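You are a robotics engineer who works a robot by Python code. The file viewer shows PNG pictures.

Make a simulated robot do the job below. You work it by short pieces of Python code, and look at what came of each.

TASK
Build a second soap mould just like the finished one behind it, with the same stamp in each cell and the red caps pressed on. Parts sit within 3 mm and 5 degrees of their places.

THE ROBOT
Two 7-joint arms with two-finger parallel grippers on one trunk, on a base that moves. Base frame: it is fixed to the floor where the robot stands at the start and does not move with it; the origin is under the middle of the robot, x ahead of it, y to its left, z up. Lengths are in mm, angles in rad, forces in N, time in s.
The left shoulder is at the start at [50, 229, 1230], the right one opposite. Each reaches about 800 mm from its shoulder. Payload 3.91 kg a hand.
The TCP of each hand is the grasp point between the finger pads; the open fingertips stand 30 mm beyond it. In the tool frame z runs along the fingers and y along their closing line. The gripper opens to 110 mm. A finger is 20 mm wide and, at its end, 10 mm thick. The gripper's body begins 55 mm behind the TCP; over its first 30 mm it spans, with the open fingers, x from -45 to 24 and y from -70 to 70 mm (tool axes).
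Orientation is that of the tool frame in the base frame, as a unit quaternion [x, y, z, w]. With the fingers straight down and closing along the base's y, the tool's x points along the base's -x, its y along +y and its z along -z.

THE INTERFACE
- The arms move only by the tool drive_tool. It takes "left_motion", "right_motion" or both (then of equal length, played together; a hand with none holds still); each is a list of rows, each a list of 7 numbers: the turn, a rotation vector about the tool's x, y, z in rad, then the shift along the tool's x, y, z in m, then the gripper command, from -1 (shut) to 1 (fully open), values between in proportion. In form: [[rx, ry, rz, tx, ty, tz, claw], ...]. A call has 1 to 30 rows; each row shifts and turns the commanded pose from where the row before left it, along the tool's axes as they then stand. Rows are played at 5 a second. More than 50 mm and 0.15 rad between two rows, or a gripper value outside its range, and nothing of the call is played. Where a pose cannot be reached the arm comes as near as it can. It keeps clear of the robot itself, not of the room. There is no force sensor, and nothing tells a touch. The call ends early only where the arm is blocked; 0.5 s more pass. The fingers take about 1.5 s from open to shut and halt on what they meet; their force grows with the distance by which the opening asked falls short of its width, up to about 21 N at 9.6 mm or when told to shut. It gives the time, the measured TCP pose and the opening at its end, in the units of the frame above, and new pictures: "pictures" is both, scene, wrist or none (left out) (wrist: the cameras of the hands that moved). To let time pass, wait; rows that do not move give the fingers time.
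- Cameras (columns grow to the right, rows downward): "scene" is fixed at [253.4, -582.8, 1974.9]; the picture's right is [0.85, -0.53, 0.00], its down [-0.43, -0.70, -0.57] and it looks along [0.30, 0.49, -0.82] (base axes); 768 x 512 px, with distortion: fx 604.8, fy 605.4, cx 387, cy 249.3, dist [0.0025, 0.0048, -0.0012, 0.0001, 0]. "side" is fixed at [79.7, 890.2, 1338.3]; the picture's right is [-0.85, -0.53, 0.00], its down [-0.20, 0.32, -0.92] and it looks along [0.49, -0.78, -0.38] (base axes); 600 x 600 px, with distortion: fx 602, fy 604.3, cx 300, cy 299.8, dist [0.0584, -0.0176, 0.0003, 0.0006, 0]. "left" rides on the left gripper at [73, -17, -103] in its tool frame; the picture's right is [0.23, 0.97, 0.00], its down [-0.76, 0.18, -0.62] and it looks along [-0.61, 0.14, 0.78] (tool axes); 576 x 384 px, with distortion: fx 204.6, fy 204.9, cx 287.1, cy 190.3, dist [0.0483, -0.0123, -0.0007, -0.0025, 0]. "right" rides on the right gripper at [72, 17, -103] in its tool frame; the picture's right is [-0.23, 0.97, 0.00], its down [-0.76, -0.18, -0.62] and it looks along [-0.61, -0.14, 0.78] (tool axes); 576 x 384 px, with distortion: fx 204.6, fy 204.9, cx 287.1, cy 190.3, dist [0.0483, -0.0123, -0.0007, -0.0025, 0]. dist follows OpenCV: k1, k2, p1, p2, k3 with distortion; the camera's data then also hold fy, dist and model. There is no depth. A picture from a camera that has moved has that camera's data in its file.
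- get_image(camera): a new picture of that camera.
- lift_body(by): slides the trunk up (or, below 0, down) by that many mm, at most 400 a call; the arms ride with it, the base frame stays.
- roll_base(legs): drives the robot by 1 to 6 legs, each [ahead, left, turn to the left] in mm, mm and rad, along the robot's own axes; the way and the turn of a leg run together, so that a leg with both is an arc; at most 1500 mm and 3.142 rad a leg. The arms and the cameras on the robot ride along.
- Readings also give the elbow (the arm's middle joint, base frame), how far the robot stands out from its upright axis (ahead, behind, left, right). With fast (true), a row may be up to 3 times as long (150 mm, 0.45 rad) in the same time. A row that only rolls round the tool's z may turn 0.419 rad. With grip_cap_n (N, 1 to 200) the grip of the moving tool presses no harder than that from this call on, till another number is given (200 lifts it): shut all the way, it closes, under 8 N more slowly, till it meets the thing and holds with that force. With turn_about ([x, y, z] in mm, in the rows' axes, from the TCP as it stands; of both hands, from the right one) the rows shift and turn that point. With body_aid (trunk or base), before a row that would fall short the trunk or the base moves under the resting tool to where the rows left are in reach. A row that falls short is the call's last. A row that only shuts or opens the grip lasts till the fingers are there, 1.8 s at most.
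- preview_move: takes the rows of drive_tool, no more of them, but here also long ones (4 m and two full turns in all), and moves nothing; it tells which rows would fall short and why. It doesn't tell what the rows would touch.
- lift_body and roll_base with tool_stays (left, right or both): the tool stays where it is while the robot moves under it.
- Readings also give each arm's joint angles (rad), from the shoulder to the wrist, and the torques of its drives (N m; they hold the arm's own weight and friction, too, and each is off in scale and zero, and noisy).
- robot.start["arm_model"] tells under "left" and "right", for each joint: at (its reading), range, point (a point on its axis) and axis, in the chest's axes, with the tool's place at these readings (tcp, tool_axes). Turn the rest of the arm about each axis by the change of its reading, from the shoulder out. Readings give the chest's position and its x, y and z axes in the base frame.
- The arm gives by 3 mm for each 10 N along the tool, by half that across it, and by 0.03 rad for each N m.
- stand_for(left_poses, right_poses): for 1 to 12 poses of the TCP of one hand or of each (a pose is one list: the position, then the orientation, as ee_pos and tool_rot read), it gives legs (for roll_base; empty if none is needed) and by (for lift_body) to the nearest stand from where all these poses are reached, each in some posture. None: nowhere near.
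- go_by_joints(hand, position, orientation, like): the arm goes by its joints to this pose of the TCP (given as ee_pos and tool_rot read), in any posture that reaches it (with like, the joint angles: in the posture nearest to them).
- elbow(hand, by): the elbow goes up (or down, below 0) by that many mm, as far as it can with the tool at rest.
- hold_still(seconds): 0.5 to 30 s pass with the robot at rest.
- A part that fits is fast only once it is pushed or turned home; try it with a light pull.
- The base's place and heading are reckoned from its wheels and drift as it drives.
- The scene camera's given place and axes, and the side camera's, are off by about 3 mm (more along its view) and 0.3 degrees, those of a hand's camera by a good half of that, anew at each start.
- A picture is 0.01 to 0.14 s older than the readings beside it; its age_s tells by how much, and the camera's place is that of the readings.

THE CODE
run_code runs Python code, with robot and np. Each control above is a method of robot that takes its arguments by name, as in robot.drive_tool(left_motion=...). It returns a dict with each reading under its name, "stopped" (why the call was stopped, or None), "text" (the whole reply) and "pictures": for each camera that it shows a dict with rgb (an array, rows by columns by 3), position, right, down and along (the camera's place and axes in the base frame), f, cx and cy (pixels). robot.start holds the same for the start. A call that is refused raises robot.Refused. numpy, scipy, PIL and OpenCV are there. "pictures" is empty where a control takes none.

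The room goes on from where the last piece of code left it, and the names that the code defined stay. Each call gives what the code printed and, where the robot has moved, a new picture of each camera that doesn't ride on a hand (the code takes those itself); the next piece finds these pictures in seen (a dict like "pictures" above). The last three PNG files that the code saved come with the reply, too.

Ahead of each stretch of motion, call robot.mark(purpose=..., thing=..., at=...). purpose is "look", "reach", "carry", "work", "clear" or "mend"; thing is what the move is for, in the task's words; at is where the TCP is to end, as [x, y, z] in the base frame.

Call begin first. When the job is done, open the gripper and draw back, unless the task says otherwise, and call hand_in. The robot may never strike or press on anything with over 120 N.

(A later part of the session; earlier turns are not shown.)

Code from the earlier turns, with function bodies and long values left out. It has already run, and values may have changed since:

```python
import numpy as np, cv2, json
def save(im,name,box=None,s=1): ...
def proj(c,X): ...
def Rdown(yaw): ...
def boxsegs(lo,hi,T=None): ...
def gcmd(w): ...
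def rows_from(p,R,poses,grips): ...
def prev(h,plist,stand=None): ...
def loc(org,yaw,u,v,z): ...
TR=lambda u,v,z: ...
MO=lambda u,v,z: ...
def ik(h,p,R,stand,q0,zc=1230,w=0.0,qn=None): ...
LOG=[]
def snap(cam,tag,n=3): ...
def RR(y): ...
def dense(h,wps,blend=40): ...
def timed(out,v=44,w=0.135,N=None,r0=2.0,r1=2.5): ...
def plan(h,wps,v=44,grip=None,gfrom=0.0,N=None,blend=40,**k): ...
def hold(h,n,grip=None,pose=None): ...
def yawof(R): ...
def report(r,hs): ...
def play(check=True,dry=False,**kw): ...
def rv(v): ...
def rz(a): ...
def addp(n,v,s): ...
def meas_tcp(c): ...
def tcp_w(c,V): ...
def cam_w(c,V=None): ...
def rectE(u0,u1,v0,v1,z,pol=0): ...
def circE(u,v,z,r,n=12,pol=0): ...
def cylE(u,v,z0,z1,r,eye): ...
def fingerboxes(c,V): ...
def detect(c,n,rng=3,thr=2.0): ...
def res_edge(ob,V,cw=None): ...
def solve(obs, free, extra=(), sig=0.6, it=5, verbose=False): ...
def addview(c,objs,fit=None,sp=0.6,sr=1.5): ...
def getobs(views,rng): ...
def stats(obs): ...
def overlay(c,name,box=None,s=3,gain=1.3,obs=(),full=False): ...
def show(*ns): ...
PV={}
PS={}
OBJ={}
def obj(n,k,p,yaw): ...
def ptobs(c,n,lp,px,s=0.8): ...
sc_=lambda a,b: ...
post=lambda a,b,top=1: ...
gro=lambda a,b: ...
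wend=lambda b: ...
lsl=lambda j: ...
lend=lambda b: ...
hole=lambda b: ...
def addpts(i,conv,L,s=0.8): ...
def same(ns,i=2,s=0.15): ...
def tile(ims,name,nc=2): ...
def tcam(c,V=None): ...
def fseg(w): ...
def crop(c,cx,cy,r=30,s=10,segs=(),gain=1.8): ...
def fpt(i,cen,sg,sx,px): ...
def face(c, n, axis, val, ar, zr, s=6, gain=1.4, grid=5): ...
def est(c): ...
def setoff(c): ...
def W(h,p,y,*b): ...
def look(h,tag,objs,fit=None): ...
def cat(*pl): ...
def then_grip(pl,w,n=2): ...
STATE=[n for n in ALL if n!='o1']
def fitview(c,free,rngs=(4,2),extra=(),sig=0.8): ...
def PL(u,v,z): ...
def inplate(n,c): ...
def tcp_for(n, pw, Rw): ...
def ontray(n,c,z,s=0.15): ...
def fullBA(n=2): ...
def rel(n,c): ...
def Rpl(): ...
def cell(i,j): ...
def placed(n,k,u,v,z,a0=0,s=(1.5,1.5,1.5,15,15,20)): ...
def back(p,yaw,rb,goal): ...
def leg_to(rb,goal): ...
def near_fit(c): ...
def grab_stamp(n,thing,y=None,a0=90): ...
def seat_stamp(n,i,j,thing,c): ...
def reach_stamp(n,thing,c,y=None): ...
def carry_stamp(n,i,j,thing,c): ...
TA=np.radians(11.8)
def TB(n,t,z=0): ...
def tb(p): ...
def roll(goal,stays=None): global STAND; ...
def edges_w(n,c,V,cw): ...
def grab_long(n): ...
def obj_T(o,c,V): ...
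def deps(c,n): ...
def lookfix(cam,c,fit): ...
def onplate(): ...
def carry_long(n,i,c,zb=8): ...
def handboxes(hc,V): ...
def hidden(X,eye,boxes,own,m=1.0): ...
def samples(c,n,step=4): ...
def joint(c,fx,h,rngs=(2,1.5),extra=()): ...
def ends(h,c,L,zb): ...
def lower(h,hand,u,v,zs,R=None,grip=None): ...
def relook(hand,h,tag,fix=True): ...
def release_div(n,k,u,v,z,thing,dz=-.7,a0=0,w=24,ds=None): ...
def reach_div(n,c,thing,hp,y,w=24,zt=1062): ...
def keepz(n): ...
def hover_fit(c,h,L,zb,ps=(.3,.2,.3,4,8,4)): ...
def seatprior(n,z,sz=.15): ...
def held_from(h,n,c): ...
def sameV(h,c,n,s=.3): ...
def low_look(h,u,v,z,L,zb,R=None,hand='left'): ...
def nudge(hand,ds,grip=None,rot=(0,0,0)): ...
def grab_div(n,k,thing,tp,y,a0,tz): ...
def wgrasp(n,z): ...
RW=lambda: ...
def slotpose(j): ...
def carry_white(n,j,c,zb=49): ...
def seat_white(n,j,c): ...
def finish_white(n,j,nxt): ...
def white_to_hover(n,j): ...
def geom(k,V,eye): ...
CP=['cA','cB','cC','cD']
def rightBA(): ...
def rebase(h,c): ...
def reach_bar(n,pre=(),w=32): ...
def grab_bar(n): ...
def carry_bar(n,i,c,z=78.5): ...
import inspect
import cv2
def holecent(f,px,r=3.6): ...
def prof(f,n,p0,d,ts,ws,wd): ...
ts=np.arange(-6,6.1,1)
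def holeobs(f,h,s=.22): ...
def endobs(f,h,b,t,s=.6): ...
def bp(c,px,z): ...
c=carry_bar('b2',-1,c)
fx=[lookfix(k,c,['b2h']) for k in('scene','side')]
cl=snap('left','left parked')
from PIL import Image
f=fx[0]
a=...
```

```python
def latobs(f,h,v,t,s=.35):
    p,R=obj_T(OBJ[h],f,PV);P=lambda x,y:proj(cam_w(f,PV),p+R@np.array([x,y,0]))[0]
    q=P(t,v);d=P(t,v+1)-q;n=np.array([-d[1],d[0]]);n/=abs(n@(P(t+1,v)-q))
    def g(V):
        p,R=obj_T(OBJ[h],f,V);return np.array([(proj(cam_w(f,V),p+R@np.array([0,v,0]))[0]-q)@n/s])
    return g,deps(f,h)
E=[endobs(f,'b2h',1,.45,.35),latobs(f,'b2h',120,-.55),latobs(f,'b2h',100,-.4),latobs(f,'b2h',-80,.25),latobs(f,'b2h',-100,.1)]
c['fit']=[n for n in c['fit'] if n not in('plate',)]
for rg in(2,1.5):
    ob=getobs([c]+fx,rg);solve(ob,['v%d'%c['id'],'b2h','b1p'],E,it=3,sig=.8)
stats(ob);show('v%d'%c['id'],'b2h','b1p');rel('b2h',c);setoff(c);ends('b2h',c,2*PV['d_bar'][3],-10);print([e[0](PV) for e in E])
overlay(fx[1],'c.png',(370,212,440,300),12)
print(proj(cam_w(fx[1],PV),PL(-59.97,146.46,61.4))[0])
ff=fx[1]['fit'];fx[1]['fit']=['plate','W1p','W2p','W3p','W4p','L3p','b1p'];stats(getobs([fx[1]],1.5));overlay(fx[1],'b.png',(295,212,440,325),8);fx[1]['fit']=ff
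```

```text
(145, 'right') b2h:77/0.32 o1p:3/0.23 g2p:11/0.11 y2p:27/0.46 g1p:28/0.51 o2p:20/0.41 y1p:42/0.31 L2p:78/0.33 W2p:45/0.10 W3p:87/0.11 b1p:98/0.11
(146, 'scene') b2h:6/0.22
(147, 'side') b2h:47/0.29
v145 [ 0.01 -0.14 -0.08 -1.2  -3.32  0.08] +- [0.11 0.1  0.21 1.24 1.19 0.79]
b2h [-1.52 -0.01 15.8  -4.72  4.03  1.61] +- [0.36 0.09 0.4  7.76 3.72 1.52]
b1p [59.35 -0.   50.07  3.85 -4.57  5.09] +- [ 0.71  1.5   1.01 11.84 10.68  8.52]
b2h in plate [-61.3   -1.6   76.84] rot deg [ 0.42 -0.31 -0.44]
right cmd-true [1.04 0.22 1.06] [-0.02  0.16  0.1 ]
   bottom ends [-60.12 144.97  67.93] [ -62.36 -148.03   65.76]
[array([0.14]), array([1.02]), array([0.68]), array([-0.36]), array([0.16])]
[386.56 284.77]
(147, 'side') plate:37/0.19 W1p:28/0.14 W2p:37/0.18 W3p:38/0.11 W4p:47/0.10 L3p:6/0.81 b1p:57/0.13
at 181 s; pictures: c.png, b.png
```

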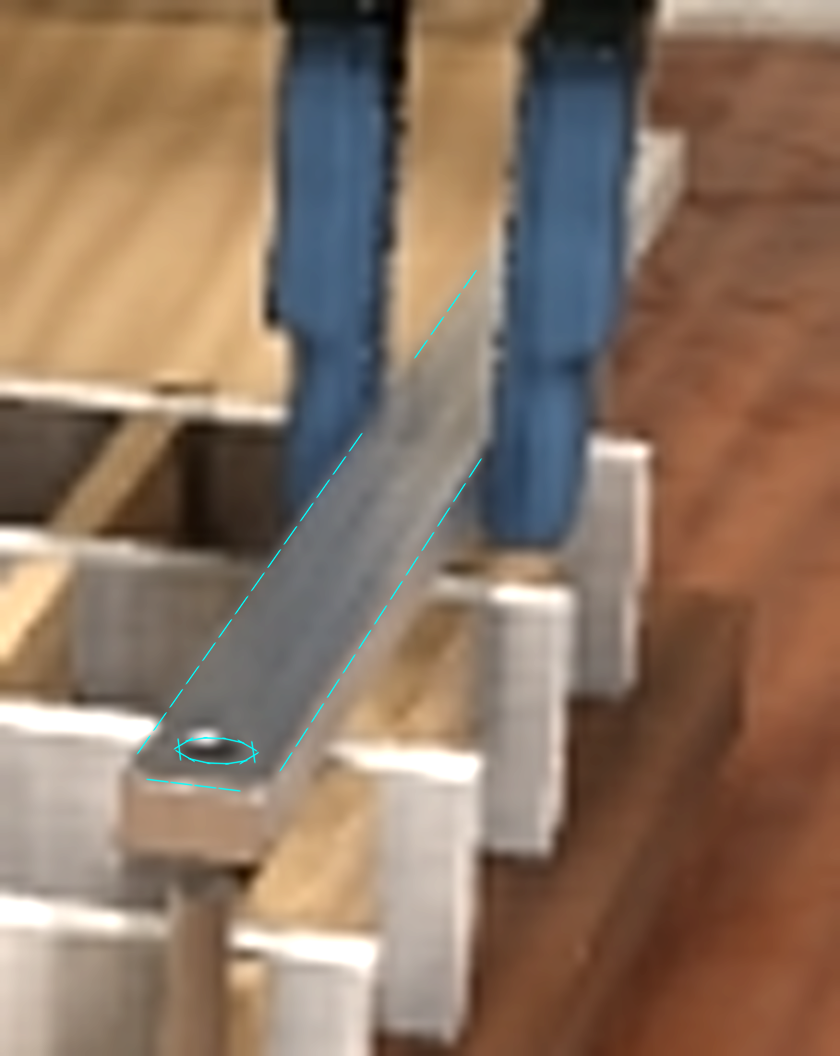

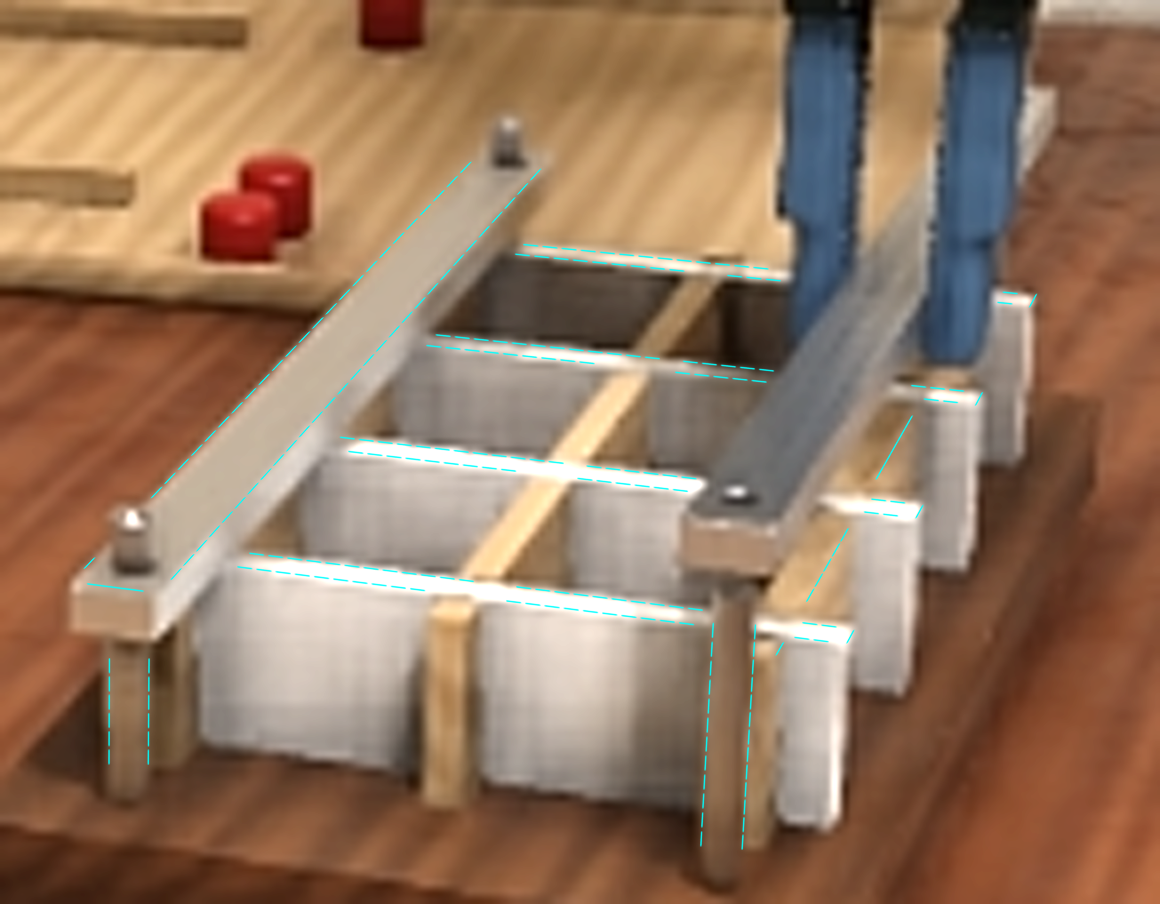

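```python
p,R=obj_T(OBJ['b2h'],fx[1],PV);print((proj(cam_w(fx[1],PV),p+R@np.array([-8.92,-159.6,0]))[0]-[370,212]+.5)*12)
robot.mark(purpose='carry',thing='metal bar',at=tcp_for('b2h',PL(-59.97,0,50),Rpl())[0].tolist())
r=lower('b2h','right',-59.97,0.1,[75.5,74.5])
c=look('right','b2 close',STATE+['b2h'],['b2h']+onplate());fitview(c,[],rngs=(3,))
fx=[lookfix(k,c,['b2h']) for k in('scene','side')]
joint(c,fx,'b2h');ends('b2h',c,2*PV['d_bar'][3],-10)
f=fx[0]
a=prof(f,'b2h',[0,159.6,0],[0,1,0],ts,[-5,-2.5,0,2.5,5],[1,0,0]);print(a.T.round(0))
a=prof(f,'b2h',[0,146.5,0],[0,1,0],np.arange(-8,8.1,1),[-1,0,1],[1,0,0]);print('hole',a.mean(1).round(0))
for v in(120,100,-80,-100):
    a=prof(f,'b2h',[0,v,0],[1,0,0],np.arange(-14,14.1,1),[-4,-2,0,2,4],[0,1,0]);print(v,a[:,2].round(0))
p,R=obj_T(OBJ['b2h'],fx[1],PV);print((proj(cam_w(fx[1],PV),p+R@np.array([-8.92,-159.6,0]))[0]-[370,212]+.5)*12)
overlay(fx[1],'c.png',(370,212,440,300),12)
```

```text
[685.51 142.05]
right t 182.0 pos [ 450.2  -35.4 1035.6] err [ 0.15 -3.24 -0.55] roterr(deg) [ 0.09  0.09 -0.11] yaw -77.34 w 17.3 
   q [1.178, 0.956, -1.162, 2.316, -1.672, 1.778, 0.365] el [597.0, -291.2, 1163.8] chest [88.2, -154.8, 1231.3] 
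   tq [8.35, 1.48, 5.03, -0.03, -0.14, -0.06, -0.02]
(149, 'right') b2h:77/0.32 o1p:2/0.26 g2p:9/0.32 y2p:27/0.43 g1p:28/0.35 o2p:21/0.38 y1p:42/0.29 L2p:78/0.25 W2p:45/0.11 W3p:87/0.12 b1p:98/0.11
v149 [-0.09  0.91 -0.64 -0.87 -3.59  0.44] +- [0.1  0.1  0.16 1.13 1.19 0.76]
(149, 'right') b2h:78/0.25 o1p:2/0.27 g2p:9/0.30 y2p:26/0.44 g1p:28/0.33 o2p:21/0.41 y1p:43/0.27 L2p:76/0.30 W2p:44/0.09 W3p:86/0.11 b1p:98/0.11
(150, 'scene') b2h:7/0.21
(151, 'side') b2h:48/0.24
v149 [ 0.    0.93 -0.57 -0.69 -2.51  0.2 ] +- [0.1  0.1  0.16 1.12 1.16 0.76]
b2h [-0.86 -0.12 15.58 -4.73 -0.55  3.29] +- [1.66 0.12 0.51 7.77 5.77 1.89]
b2h in plate [-59.83   0.67  75.09] rot deg [-0.21  0.04  0.01]
right cmd-true [0.76 0.26 0.68] [-0.06  0.12 -0.01]
   bottom ends [-59.86 147.14  64.54] [ -59.82 -145.87   65.64]
[[209. 210. 210. 210. 209. 208. 208. 208. 209. 211. 213. 213. 214.]
 [200. 199. 197. 195. 191. 186. 182. 179. 177. 177. 176. 176. 176.]
 [193. 191. 187. 182. 174. 163. 154. 147. 140. 136. 134. 132. 132.]]
hole [200. 199. 191. 174. 150. 120.  85.  54.  29.  23.  39.  74. 117. 156. 184. 199. 200.]
120 [ 24.  28.  39.  65. 106. 153. 187. 199. 199. 196. 195. 194. 194. 193. 193. 192. 192. 192. 193. 194. 194. 188. 166. 128.  85.  52.  36.  33.  34.]
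100 [123. 120. 106. 101. 123. 162. 194. 204. 201. 196. 195. 194. 193. 193. 193. 192. 191. 191. 191. 191. 192. 185. 165. 132.  96.  72.  63.  61.  61.]
-80 [ 51.  50.  47.  47.  59.  82. 101. 104. 101.  99.  99.  99.  99.  99.  98.  96.  94.  93.  94.  95.  98.  99.  90.  69.  41.  15.   2.  -0.   1.]
-100 [ 61.  61.  57.  60.  79. 112. 136. 140. 137. 134. 134. 134. 134. 133. 130. 127. 125. 124. 124. 125. 126. 125. 115.  89.  53.  23.   9.   7.   7.]
[666.34 143.65]
at 182 s; pictures: scene, side, c.png
```

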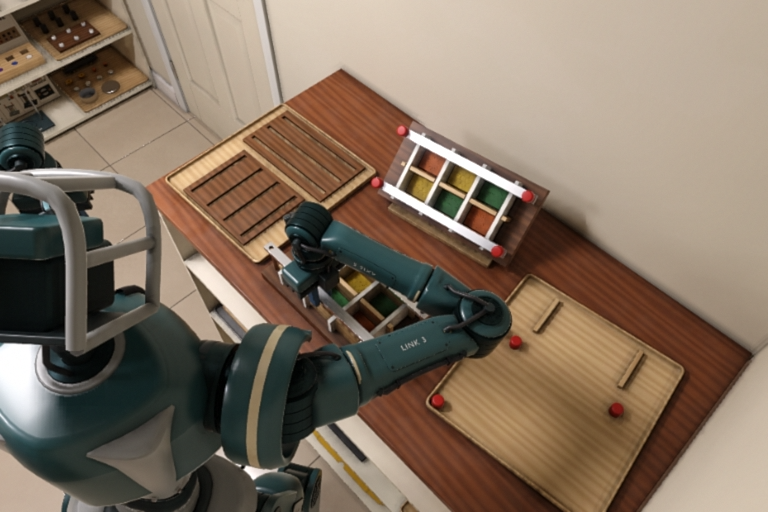

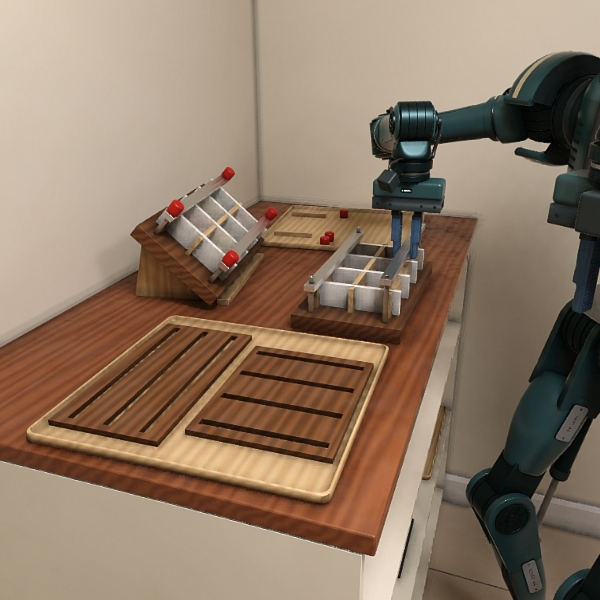

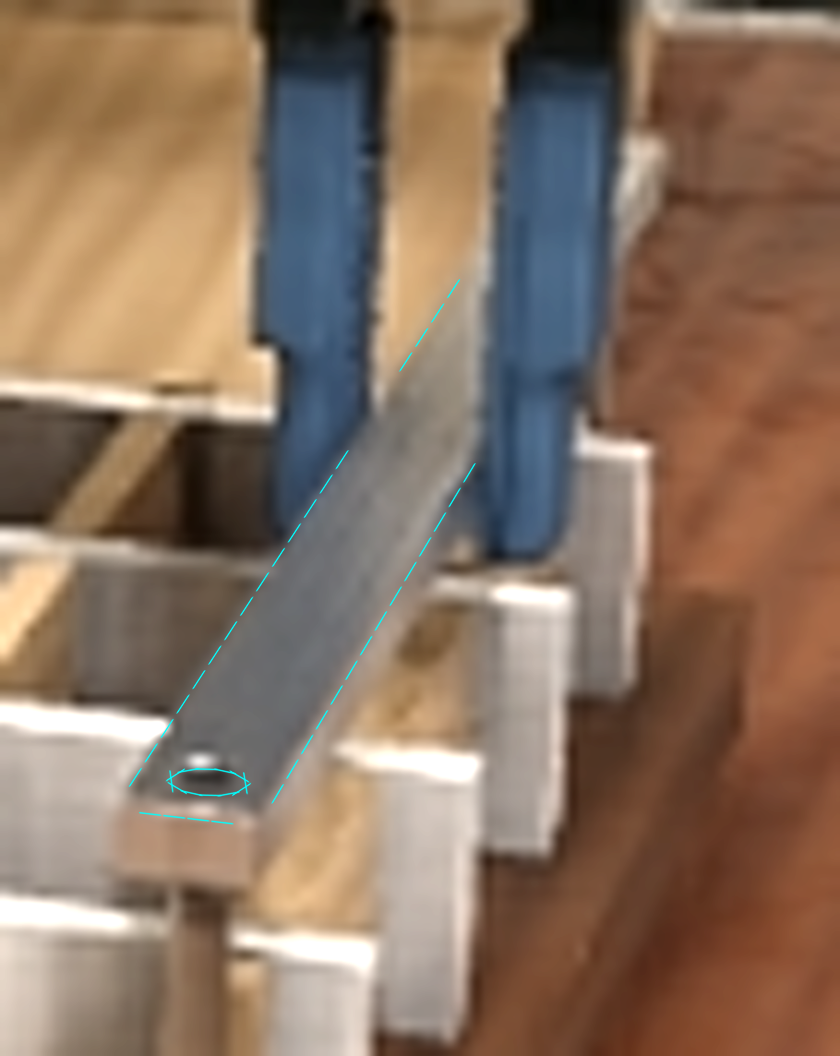

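```python
r=nudge('right',[[0,0,-3.5],[0.2,0,-8.5]])
c=look('right','b2 entering',STATE+['b2h'],['b2h']+onplate());fitview(c,[],rngs=(3,))
fx=[lookfix(k,c,['b2h']) for k in('scene','side')]
joint(c,fx,'b2h');E_=ends('b2h',c,2*PV['d_bar'][3],-10)
if max(e[2] for e in E_)<59:
    z=inplate('b2h',c)[0][2];u_=inplate('b2h',c)[0][0]
    du=np.clip(-59.97-u_,-.6,.6)
    r=nudge('right',[[du,0,-7],[du,0,-13.5],[du,0,50-z]])
    c=look('right','b2 down',STATE+['b2h'],['b2h']+onplate());fitview(c,[],rngs=(3,))
    fx=[lookfix(k,c,['b2h']) for k in('scene','side')]
    joint(c,fx,'b2h');E_=ends('b2h',c,2*PV['d_bar'][3],-10)
overlay(fx[0],'b.png',(240,200,420,370),6)
overlay(fx[1],'c.png',(370,222,440,310),12)
```

```text
right t 182.7 pos [ 450.2  -34.  1027.7] err [-0.05 -1.88  0.05] roterr(deg) [-0.23  0.05 -0.27] yaw -77.50 w 17.6 
   q [1.162, 0.955, -1.175, 2.307, -1.693, 1.77, 0.36] el [595.7, -290.5, 1162.3] chest [88.1, -153.6, 1231.7] 
   tq [8.64, 2.13, 4.81, -0.48, -0.61, 0.06, -0.08]
(152, 'right') b2h:77/0.44 o1p:1/0.19 g2p:11/0.22 y2p:27/0.49 g1p:25/0.34 o2p:21/0.51 y1p:45/0.23 L2p:77/0.33 W2p:46/0.07 W3p:92/0.14 b1p:99/0.09
v152 [-0.61 -0.04 -0.66 -1.54 -3.58  0.76] +- [0.1  0.09 0.15 1.1  1.17 0.77]
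(152, 'right') b2h:77/0.37 o1p:1/0.20 g2p:11/0.17 y2p:27/0.51 g1p:25/0.35 o2p:21/0.51 y1p:46/0.25 L2p:78/0.33 W2p:46/0.07 W3p:92/0.15 b1p:99/0.11
(153, 'scene') b2h:4/0.32
(154, 'side') b2h:47/0.32
v152 [-0.58 -0.02 -0.61 -1.54 -2.77  0.6 ] +- [0.09 0.09 0.15 1.09 1.14 0.76]
b2h [-0.88 -0.06 15.35 -5.31 -0.33  4.  ] +- [1.61 0.13 0.56 7.8  6.11 2.01]
b2h in plate [-59.19   0.75  67.7 ] rot deg [-0.55  0.14 -0.14]
right cmd-true [ 0.39 -0.01 -0.19] [0.31 0.06 0.1 ]
   bottom ends [-58.85 147.15  56.3 ] [ -59.58 -145.85   59.11]
at 183 s; pictures: scene, side, b.png, c.png
```

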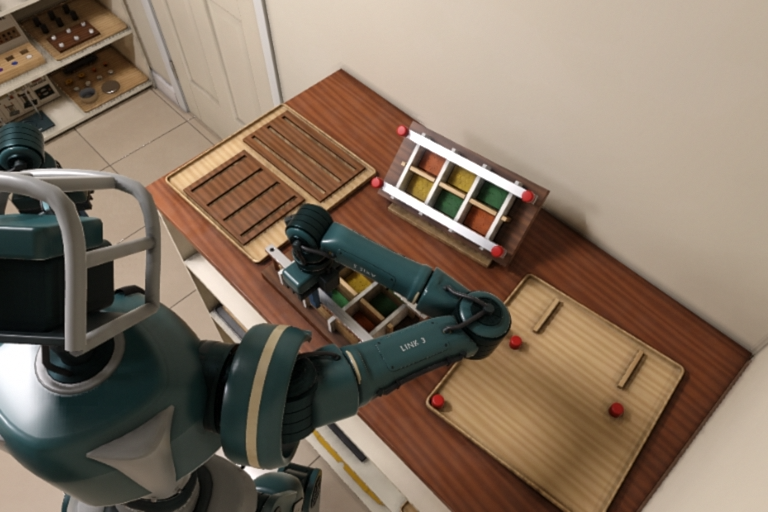

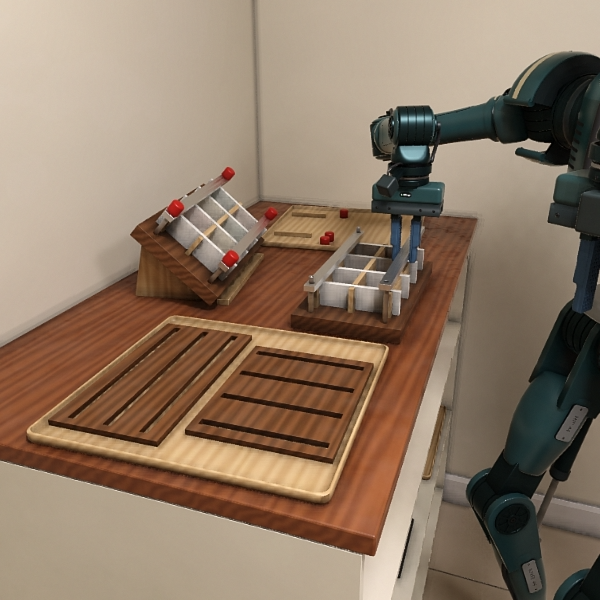

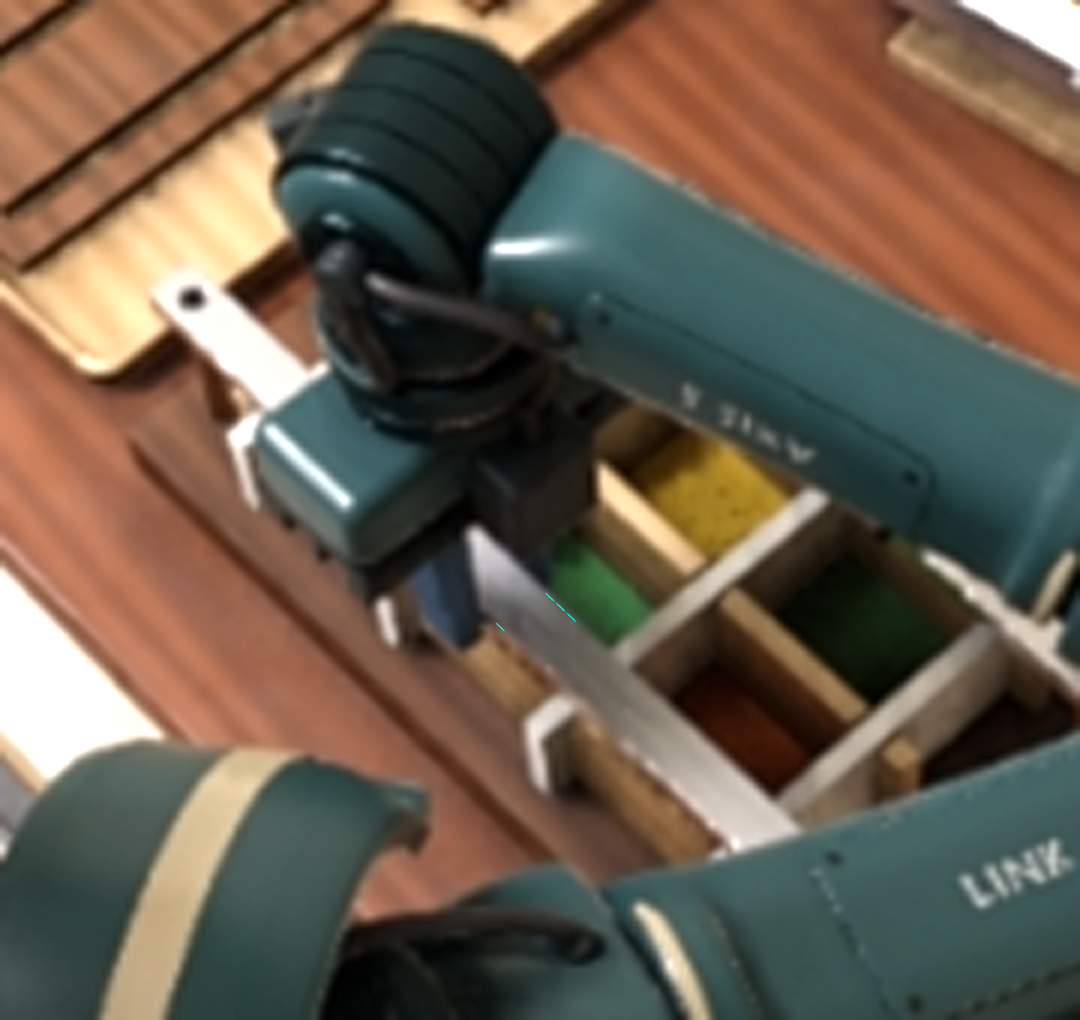

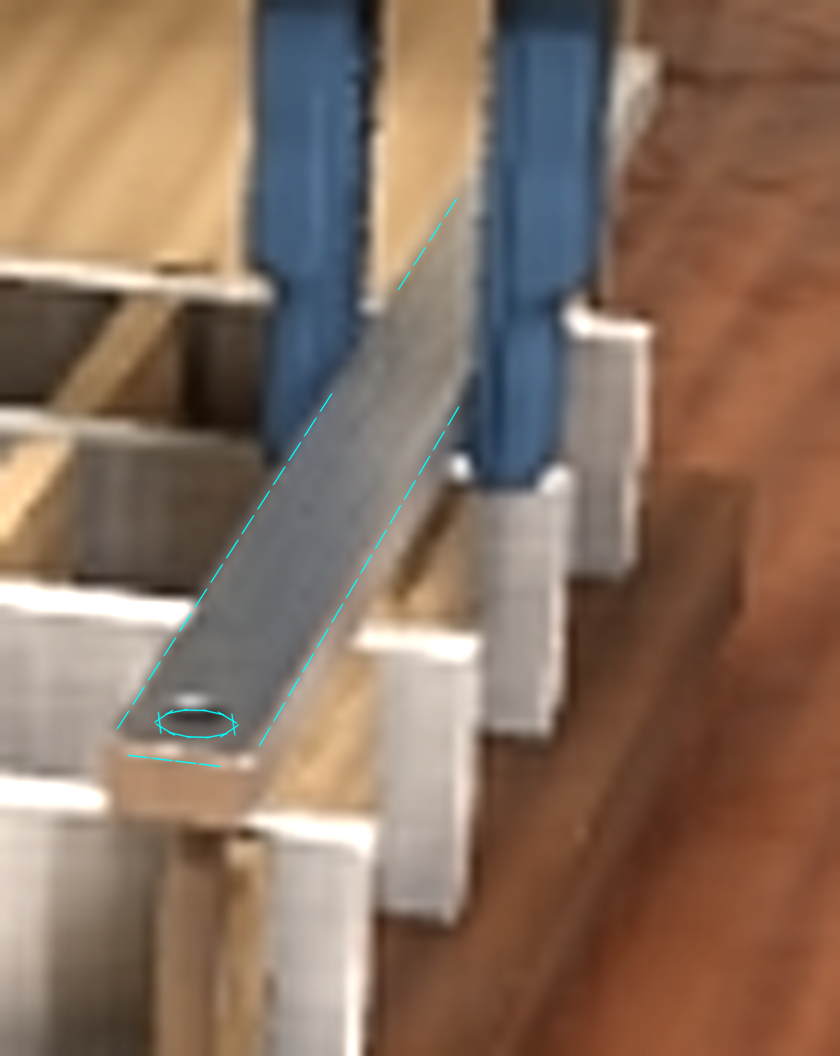

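```python
sv=[x for x in LOG if x['cam']=='side'][-3:]
ims=[]
for s_ in sv:
    im=np.clip(s_['rgb'],0,255).astype(np.uint8)[215:250,412:437];ims.append(cv2.resize(im,None,fx=16,fy=16,interpolation=cv2.INTER_CUBIC))
    col=s_['rgb'][219:232,423:425].astype(float).mean(1)[:,1];print(s_['tag'],col.round(0))
    p,R=obj_T(OBJ['b2h'],s_,PV);print(proj(cam_w(s_,PV),p+R@np.array([-8.92,-159.6,0]))[0],inplate('b2h',s_)[0], (inplate('b2h',s_)[0]+inplate('b2h',s_)[1]@[0,-146.5,-10]))
Image.fromarray(np.hstack(ims)).save('a.png')
```

```text
hover posts b2 [ 67.  65.  69.  84. 134. 132. 146. 146. 138. 129. 118. 119. 112.]
[426.85 222.87] [-61.34  -0.96  77.3 ] [ -62.75 -147.42   66.85]
b2 close [ 84.  70.  68.  66. 110. 146. 133. 120. 108. 104.  99.  81.  58.]
[425.07 223.37] [-59.77   0.66  75.33] [ -59.85 -145.88   65.84]
b2 entering [ 80.  68.  68.  61.  62.  60.  62. 108. 130. 124. 102.  98.  90.]
[424.63 226.73] [-59.19   0.75  67.7 ] [ -59.58 -145.84   59.11]
at 183 s; pictures: a.png
```

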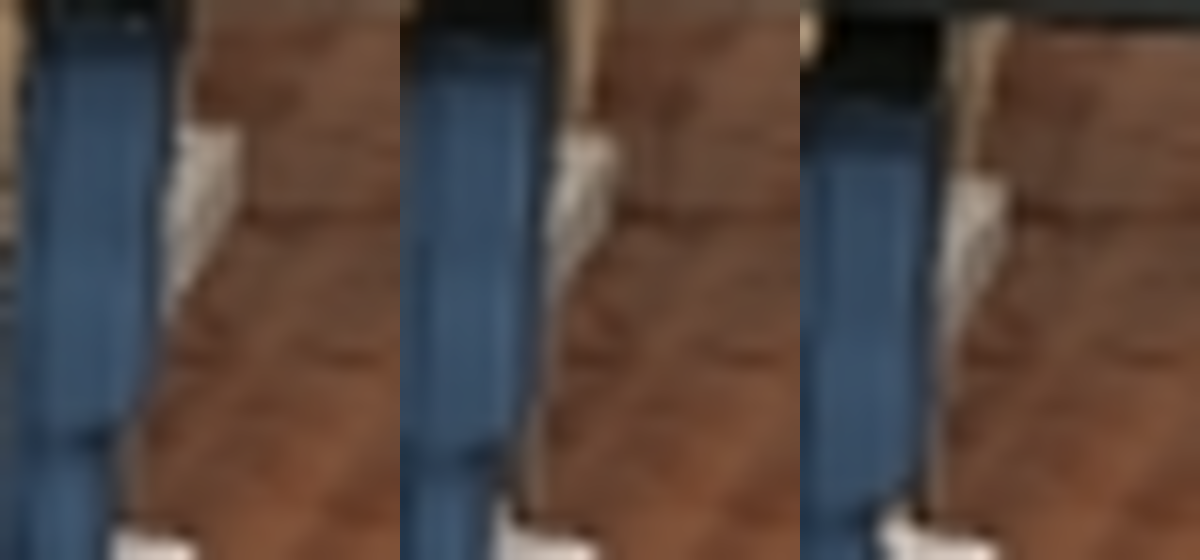

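```python
r=nudge('right',[[-0.5,-0.2,-2.5],[-0.6,-0.2,-5.5]],rot=(0.3,0,0.05))
c=look('right','b2 entering2',STATE+['b2h'],['b2h']+onplate());fitview(c,[],rngs=(3,))
fx=[lookfix(k,c,['b2h']) for k in('scene','side')]
joint(c,fx,'b2h');E_=ends('b2h',c,2*PV['d_bar'][3],-10)
s_=fx[1];print(s_['rgb'][222:236,422:424].astype(float).mean(1)[:,1].round(0));p,R=obj_T(OBJ['b2h'],s_,PV);print(proj(cam_w(s_,PV),p+R@np.array([-8.92,-159.6,0]))[0])
overlay(fx[1],'c.png',(370,222,440,310),12)
```

```text
right t 183.4 pos [ 450.4  -33.3 1021.4] err [ 0.7  -0.85 -0.75] roterr(deg) [-0.2   0.02 -0.16] yaw -77.34 w 17.5 
   q [1.148, 0.96, -1.183, 2.313, -1.716, 1.754, 0.356] el [593.8, -292.8, 1159.0] chest [88.6, -153.6, 1231.6] 
   tq [8.56, 2.07, 5.2, 0.45, -0.15, -0.02, -0.05]
(155, 'right') b2h:77/0.48 g2p:5/0.28 y2p:28/0.48 g1p:26/0.32 o2p:21/0.51 y1p:46/0.25 L2p:77/0.27 W2p:45/0.11 W3p:95/0.12 b1p:101/0.08
v155 [-0.14 -0.34 -0.63 -0.77 -4.09 -0.3 ] +- [0.09 0.09 0.14 1.08 1.14 0.76]
(155, 'right') b2h:78/0.39 g2p:5/0.27 y2p:28/0.51 g1p:25/0.32 o2p:21/0.47 y1p:46/0.28 L2p:77/0.28 W2p:45/0.10 W3p:95/0.11 b1p:101/0.08
(156, 'scene') b2h:4/0.21
(157, 'side') b2h:36/0.20
v155 [-0.11 -0.32 -0.56 -0.8  -3.39 -0.43] +- [0.09 0.09 0.14 1.08 1.12 0.75]
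b2h [-3.07 -0.05 15.71 -3.93 -6.58  1.77] +- [1.97 0.13 0.55 7.8  6.29 2.  ]
b2h in plate [-59.52  -1.57  61.02] rot deg [-0.53  0.11  0.03]
right cmd-true [ 0.17 -0.05  0.64] [0.21 0.15 0.11]
   bottom ends [-59.62 144.84  49.66] [ -59.45 -148.16   52.37]
[ 71.  74.  74.  73.  73.  65.  62.  78. 147. 142. 130. 114. 109. 104.]
[424.46 229.81]
at 183 s; pictures: scene, side, c.png
```

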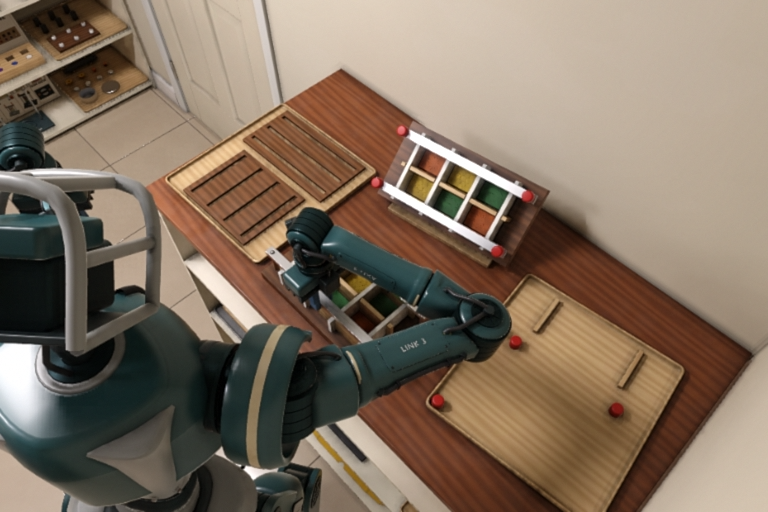

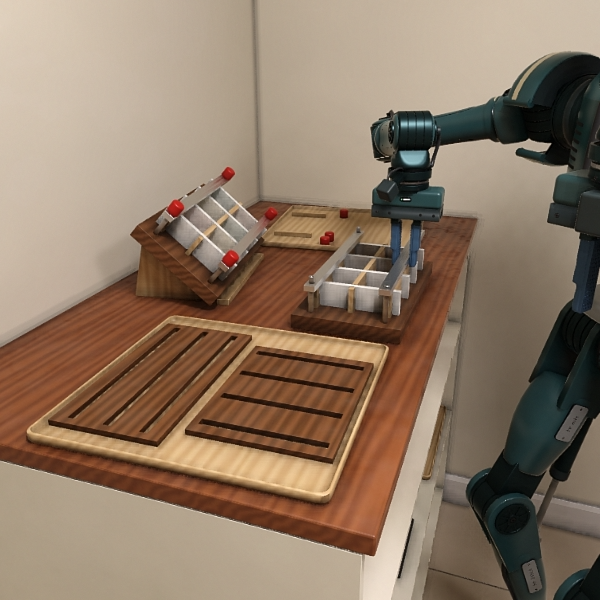

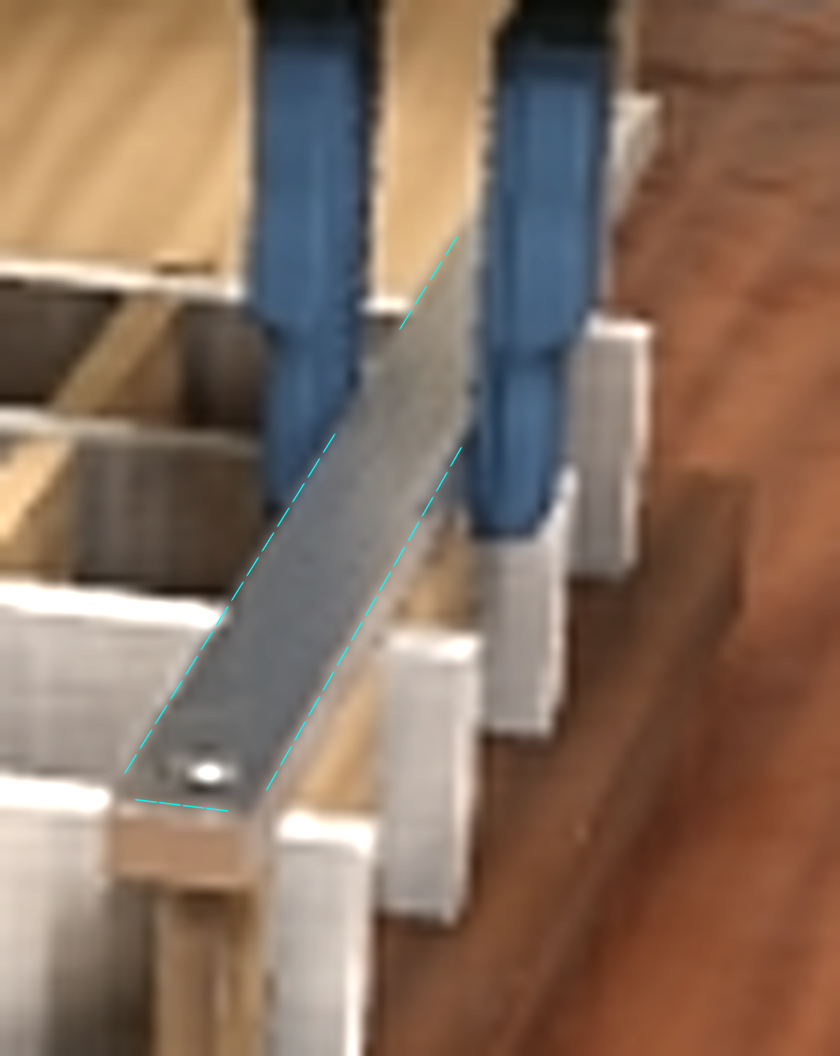

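```python
r=nudge('right',[[0,0,-6],[0,0,-10.7]],rot=(0.25,0,0))
c=look('right','b2 down',STATE+['b2h'],['b2h']+onplate());fitview(c,[],rngs=(3,))
fx=[lookfix(k,c,['b2h']) for k in('scene','side')]
joint(c,fx,'b2h');E_=ends('b2h',c,2*PV['d_bar'][3],-10)
print(r['trunk travel left (down, up)'],r['stands out'],r['robot x, y, heading'])
overlay(fx[1],'c.png',(370,222,440,310),12)
```

```text
right t 184.1 pos [ 450.2  -35.2 1009.8] err [ 0.5  -2.75 -1.65] roterr(deg) [ 0.06 -0.14 -0.32] yaw -77.50 w 17.5 
   q [1.124, 0.962, -1.199, 2.314, -1.758, 1.731, 0.354] el [593.7, -294.2, 1155.9] chest [88.2, -155.2, 1231.0] 
   tq [8.55, 1.61, 5.2, 0.59, -0.13, -0.02, 0.01]
(158, 'right') b2h:78/0.38 g2p:3/0.18 y2p:28/0.58 g1p:17/0.31 o2p:23/0.56 y1p:30/0.42 L2p:77/0.30 W2p:44/0.10 W3p:103/0.15 b1p:104/0.07
v158 [-0.72  0.27  0.37 -0.93 -4.37  0.77] +- [0.08 0.08 0.16 1.04 1.15 0.75]
(158, 'right') b2h:78/0.41 g2p:3/0.17 y2p:29/0.57 g1p:20/0.35 o2p:23/0.63 y1p:30/0.46 L2p:77/0.31 W2p:44/0.11 W3p:103/0.15 b1p:104/0.07
(159, 'scene') b2h:1/0.37
(160, 'side') b2h:33/0.35
v158 [-0.73  0.29  0.48 -0.89 -3.65  0.78] +- [0.08 0.08 0.16 1.03 1.14 0.74]
b2h [-2.74 -0.07 15.75 -4.32 -2.67  2.88] +- [1.96 0.14 0.59 7.83 6.69 2.07]
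b2h in plate [-59.94  -0.61  50.61] rot deg [ 0.06 -0.23 -0.06]
right cmd-true [ 0.75 -0.45  0.28] [0.02 0.43 0.13]
   bottom ends [-59.76 145.9   40.76] [ -60.04 -147.11   40.45]
[-453.0, 50.0] [411.0, 295.0, 568.0, 538.0] [89.2, -156.0, 0.851]
at 184 s; pictures: scene, side, c.png
```

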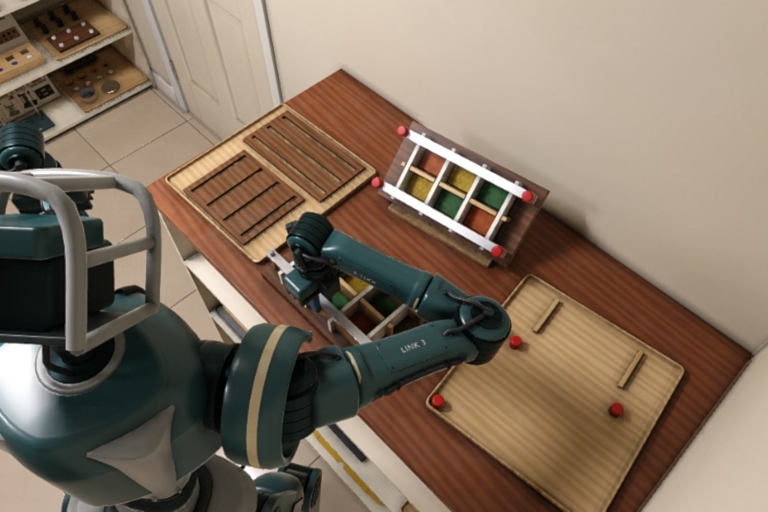

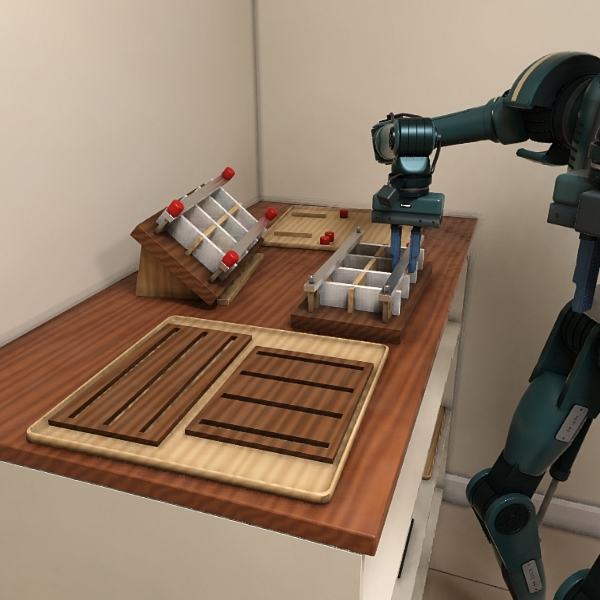

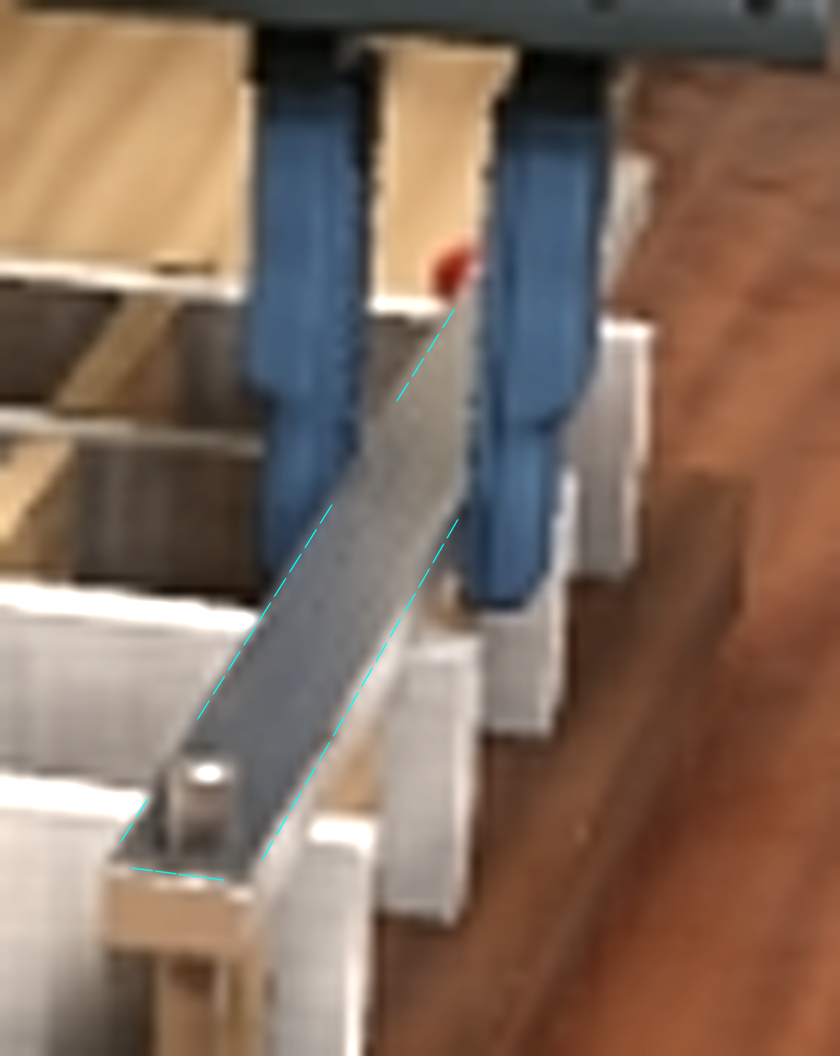

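```python
am=robot.start['arm_model']['right'];print([ (j['range']) for j in (am['joints'] if isinstance(am,dict) and 'joints' in am else [])] or am)
POST={'FL':(1,1),'FR':(1,-1),'NL':(-1,1),'NR':(-1,-1)}
for n in CP: print(n,PV[n])
print(OBJ['cA'],PS['cA'],PV['d_cap'])
q0=r['right_joint angles']
for th in(16,20,23):
    st=[89.2,-156,TA+np.radians(th)];print('theta',th)
    for n,(i,j) in POST.items():
        print(' ',n,ik('right',PL(i*60,j*146.5,87),Rdown(-77.4),st,q0))
    for n in CP:
        print(' ',n,ik('right',np.array([*PV[n][:2],961]),Rdown(-77.4),st,q0))
```

```text
{'at': [0.94248, 1.94046, -0.54873, 2.25793, -1.12905, 1.74969, -2.6714], 'range': [[-1.15192, 2.96706], [-0.40143, 2.56563], [-2.56563, 2.56563], [0.03491, 2.51327], [-2.86234, 2.86234], [-2.00713, 2.00713], [-3.00197, 3.00197]], 'point': [[50.0, -164.6, 0.0], [50.0, -229.0, 0.0], [22.8, -315.7, 19.7], [-22.7, -521.8, 73.9], [68.4, -495.8, 99.4], [247.3, -404.9, 135.7], [247.3, -404.9, 80.7]], 'axis': [[0.0, -1.0, 0.0], [-0.5878, 0.0, -0.809], [-0.2923, -0.9325, 0.2123], [-0.3371, 0.3082, 0.8896], [0.8773, 0.4458, 0.178], [-0.453, 0.8915, -0.0001], [0.0001, 0.0, -1.0]], 'slides': [False, False, False, False, False, False, False], 'tcp': [247.3, -404.9, -54.3], 'tool_axes': [[-1.0, 0.0001, -0.0001], [0.0001, 1.0, 0.0], [0.0001, 0.0, -1.0]]}
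cA [ 723.07 -236.62  943.3    -0.  ]
cB [ 732.6  -274.2   943.22   -0.  ]
cC [ 540.38 -293.21  943.35    0.  ]
cD [ 801.39 -471.76  943.3     0.  ]
{'k': 'cap', 'p': 'cA'} [5. 5. 2. 0.] [10.82 20.23  2.1 ]
theta 16
  FL (array([ 1.54, -0.4 , -1.57,  0.93, -1.61,  1.42, -0.45]), np.float64(80.19219971669133), array([ 417.34, -242.64, 1222.76]))
  FR (array([ 1.4 ,  0.15, -1.33,  1.28, -1.8 ,  1.72, -0.69]), np.float64(0.057570376451834854), array([ 447.09, -407.69, 1181.66]))
  NL (array([ 1.54, -0.4 , -1.57,  1.23, -1.61,  1.5 , -0.15]), np.float64(43.04141870901634), array([ 417.29, -242.64, 1221.22]))
  NR (array([ 1.32,  0.34, -1.32,  1.85, -1.76,  1.79, -0.32]), np.float64(0.024246229514329004), array([ 432.37, -467.33, 1160.64]))
  cA (array([ 1.39, -0.04, -1.34,  0.41, -1.86,  1.5 , -1.34]), np.float64(0.35892946905203255), array([ 445.53, -349.92, 1178.75]))
  cB (array([ 1.39,  0.01, -1.34,  0.38, -1.85,  1.49, -1.42]), np.float64(0.4048278806743239), array([ 447.1 , -365.4 , 1179.99]))
  cC (array([ 1.21,  0.64, -1.35,  1.77, -1.86,  1.62, -0.69]), np.float64(0.029743555335507797), array([ 387.4 , -551.86, 1141.41]))
  cD (array([ 1.43,  0.2 , -1.33,  0.13, -1.8 ,  1.38, -1.85]), np.float64(50.394105083483616), array([ 446.72, -425.27, 1192.06]))
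theta 20
  FL (array([ 1.54, -0.4 , -1.57,  0.93, -1.61,  1.42, -0.45]), np.float64(79.84206842994443), array([ 417.44, -242.24, 1222.77]))
  FR (array([ 1.4 ,  0.15, -1.33,  1.28, -1.8 ,  1.72, -0.69]), np.float64(0.05741377221685339), array([ 447.34, -407.83, 1181.59]))
  NL (array([ 1.54, -0.4 , -1.57,  1.23, -1.61,  1.5 , -0.15]), np.float64(42.703340854217366), array([ 417.4 , -242.25, 1221.24]))
  NR (array([ 1.32,  0.34, -1.32,  1.85, -1.76,  1.79, -0.32]), np.float64(0.02418883765116483), array([ 432.62, -467.37, 1160.61]))
  cA (array([ 1.39, -0.04, -1.35,  0.42, -1.86,  1.5 , -1.34]), np.float64(0.35008748813778107), array([ 445.87, -350.79, 1178.52]))
  cB (array([ 1.39,  0.01, -1.34,  0.39, -1.85,  1.49, -1.41]), np.float64(0.39290069212236545), array([ 447.4 , -366.36, 1179.74]))
  cC (array([ 1.21,  0.64, -1.35,  1.77, -1.86,  1.62, -0.69]), np.float64(0.029688975110879926), array([ 387.57, -551.96, 1141.42]))
  cD (array([ 1.43,  0.2 , -1.33,  0.13, -1.81,  1.38, -1.85]), np.float64(50.168191961035106), array([ 447.  , -425.25, 1192.05]))
theta 23
  FL (array([ 1.54, -0.4 , -1.57,  0.92, -1.61,  1.42, -0.45]), np.float64(79.57948720445664), array([ 417.52, -241.94, 1222.79]))
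  FR (array([ 1.4 ,  0.15, -1.33,  1.28, -1.8 ,  1.72, -0.68]), np.float64(0.05729695324762994), array([ 447.53, -407.93, 1181.54]))
  NL (array([ 1.54, -0.4 , -1.57,  1.23, -1.61,  1.5 , -0.15]), np.float64(42.44973264821624), array([ 417.48, -241.95, 1221.25]))
  NR (array([ 1.32,  0.34, -1.32,  1.86, -1.76,  1.79, -0.32]), np.float64(0.02414557693909877), array([ 432.8 , -467.39, 1160.58]))
  cA (array([ 1.39, -0.03, -1.35,  0.42, -1.86,  1.5 , -1.33]), np.float64(0.3438093873000959), array([ 446.13, -351.43, 1178.35]))
  cB (array([ 1.39,  0.02, -1.34,  0.4 , -1.85,  1.49, -1.41]), np.float64(0.38452297416034886), array([ 447.62, -367.07, 1179.56]))
  cC (array([ 1.21,  0.64, -1.35,  1.77, -1.86,  1.62, -0.69]), np.float64(0.029647929476124622), array([ 387.7 , -552.04, 1141.43]))
  cD (array([ 1.43,  0.2 , -1.33,  0.13, -1.81,  1.38, -1.85]), np.float64(49.998815799636255), array([ 447.2 , -425.23, 1192.04]))
at 184 s; pictures: none, as the robot has not moved
```

```python
np.set_printoptions(precision=2,suppress=True,linewidth=200)
for th in(18,22):
    st=[89.2,-156,np.degrees(TA)+th];print('theta',th)
    for n,(i,j) in POST.items():
        print(' ',n,*ik('right',PL(i*60,j*146.5,87),Rdown(-77.4),st,q0))
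    for n in CP:
        print(' ',n,*ik('right',np.array([*PV[n][:2],961]),Rdown(-77.4),st,q0))
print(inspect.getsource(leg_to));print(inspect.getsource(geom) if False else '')
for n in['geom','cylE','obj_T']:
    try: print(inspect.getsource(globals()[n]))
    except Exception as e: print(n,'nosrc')
s0=robot.start['pictures']['scene']['rgb']
Image.fromarray(cv2.resize(np.clip(LOG[0]['rgb'] if LOG[0]['cam']=='scene' else s0,0,255).astype(np.uint8)[370:430,410:480],None,fx=12,fy=12,interpolation=cv2.INTER_CUBIC)).save('a.png')
```

```text
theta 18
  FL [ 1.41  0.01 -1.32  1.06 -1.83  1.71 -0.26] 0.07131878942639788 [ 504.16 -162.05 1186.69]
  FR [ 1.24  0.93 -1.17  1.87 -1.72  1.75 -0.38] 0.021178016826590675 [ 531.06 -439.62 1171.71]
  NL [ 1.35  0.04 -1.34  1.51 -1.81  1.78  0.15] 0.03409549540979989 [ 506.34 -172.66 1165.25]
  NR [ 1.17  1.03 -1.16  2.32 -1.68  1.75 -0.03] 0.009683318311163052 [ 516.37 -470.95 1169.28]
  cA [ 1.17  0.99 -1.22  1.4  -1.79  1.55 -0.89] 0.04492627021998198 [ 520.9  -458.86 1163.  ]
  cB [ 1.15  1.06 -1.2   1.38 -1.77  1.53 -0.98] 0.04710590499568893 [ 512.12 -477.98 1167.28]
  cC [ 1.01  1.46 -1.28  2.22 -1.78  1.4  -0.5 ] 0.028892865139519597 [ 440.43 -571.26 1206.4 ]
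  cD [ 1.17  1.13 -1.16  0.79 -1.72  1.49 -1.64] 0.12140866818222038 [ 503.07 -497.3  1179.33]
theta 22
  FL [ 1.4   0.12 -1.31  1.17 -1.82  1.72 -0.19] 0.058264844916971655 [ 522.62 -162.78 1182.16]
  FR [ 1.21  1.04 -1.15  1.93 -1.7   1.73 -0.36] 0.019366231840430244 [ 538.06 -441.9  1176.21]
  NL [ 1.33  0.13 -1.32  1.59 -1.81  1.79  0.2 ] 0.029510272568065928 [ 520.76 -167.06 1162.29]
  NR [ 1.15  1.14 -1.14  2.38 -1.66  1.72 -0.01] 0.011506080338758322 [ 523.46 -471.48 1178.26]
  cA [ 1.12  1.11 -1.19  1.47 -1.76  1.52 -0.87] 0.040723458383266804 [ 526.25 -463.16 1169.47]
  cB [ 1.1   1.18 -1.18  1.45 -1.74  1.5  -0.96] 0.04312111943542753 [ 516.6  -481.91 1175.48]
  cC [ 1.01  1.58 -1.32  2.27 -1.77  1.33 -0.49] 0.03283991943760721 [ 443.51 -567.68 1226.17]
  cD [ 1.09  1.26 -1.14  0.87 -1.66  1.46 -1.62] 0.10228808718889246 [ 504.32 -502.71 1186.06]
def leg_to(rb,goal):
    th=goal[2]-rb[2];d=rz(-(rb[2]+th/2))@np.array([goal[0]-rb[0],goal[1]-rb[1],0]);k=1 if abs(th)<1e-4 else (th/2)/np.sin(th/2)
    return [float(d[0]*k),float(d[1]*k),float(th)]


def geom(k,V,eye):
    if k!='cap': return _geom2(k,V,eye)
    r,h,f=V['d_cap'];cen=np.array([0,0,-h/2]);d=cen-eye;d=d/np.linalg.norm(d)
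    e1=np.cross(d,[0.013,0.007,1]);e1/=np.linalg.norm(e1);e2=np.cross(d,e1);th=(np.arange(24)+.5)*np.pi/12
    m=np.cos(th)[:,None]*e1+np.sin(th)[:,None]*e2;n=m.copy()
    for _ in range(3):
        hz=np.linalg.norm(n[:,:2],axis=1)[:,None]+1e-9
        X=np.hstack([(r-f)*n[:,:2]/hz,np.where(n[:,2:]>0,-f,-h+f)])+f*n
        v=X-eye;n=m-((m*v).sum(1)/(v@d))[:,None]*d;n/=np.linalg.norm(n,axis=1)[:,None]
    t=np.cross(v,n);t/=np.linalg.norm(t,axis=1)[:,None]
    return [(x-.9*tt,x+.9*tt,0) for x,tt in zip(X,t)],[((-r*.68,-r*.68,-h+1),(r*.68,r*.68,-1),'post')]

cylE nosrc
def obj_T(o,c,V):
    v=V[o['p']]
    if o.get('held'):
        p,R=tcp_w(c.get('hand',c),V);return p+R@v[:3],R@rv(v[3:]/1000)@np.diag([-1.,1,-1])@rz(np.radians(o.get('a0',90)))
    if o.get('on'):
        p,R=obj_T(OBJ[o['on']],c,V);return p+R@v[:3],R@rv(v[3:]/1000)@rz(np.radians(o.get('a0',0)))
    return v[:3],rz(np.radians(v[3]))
at 184 s; pictures: a.png
```

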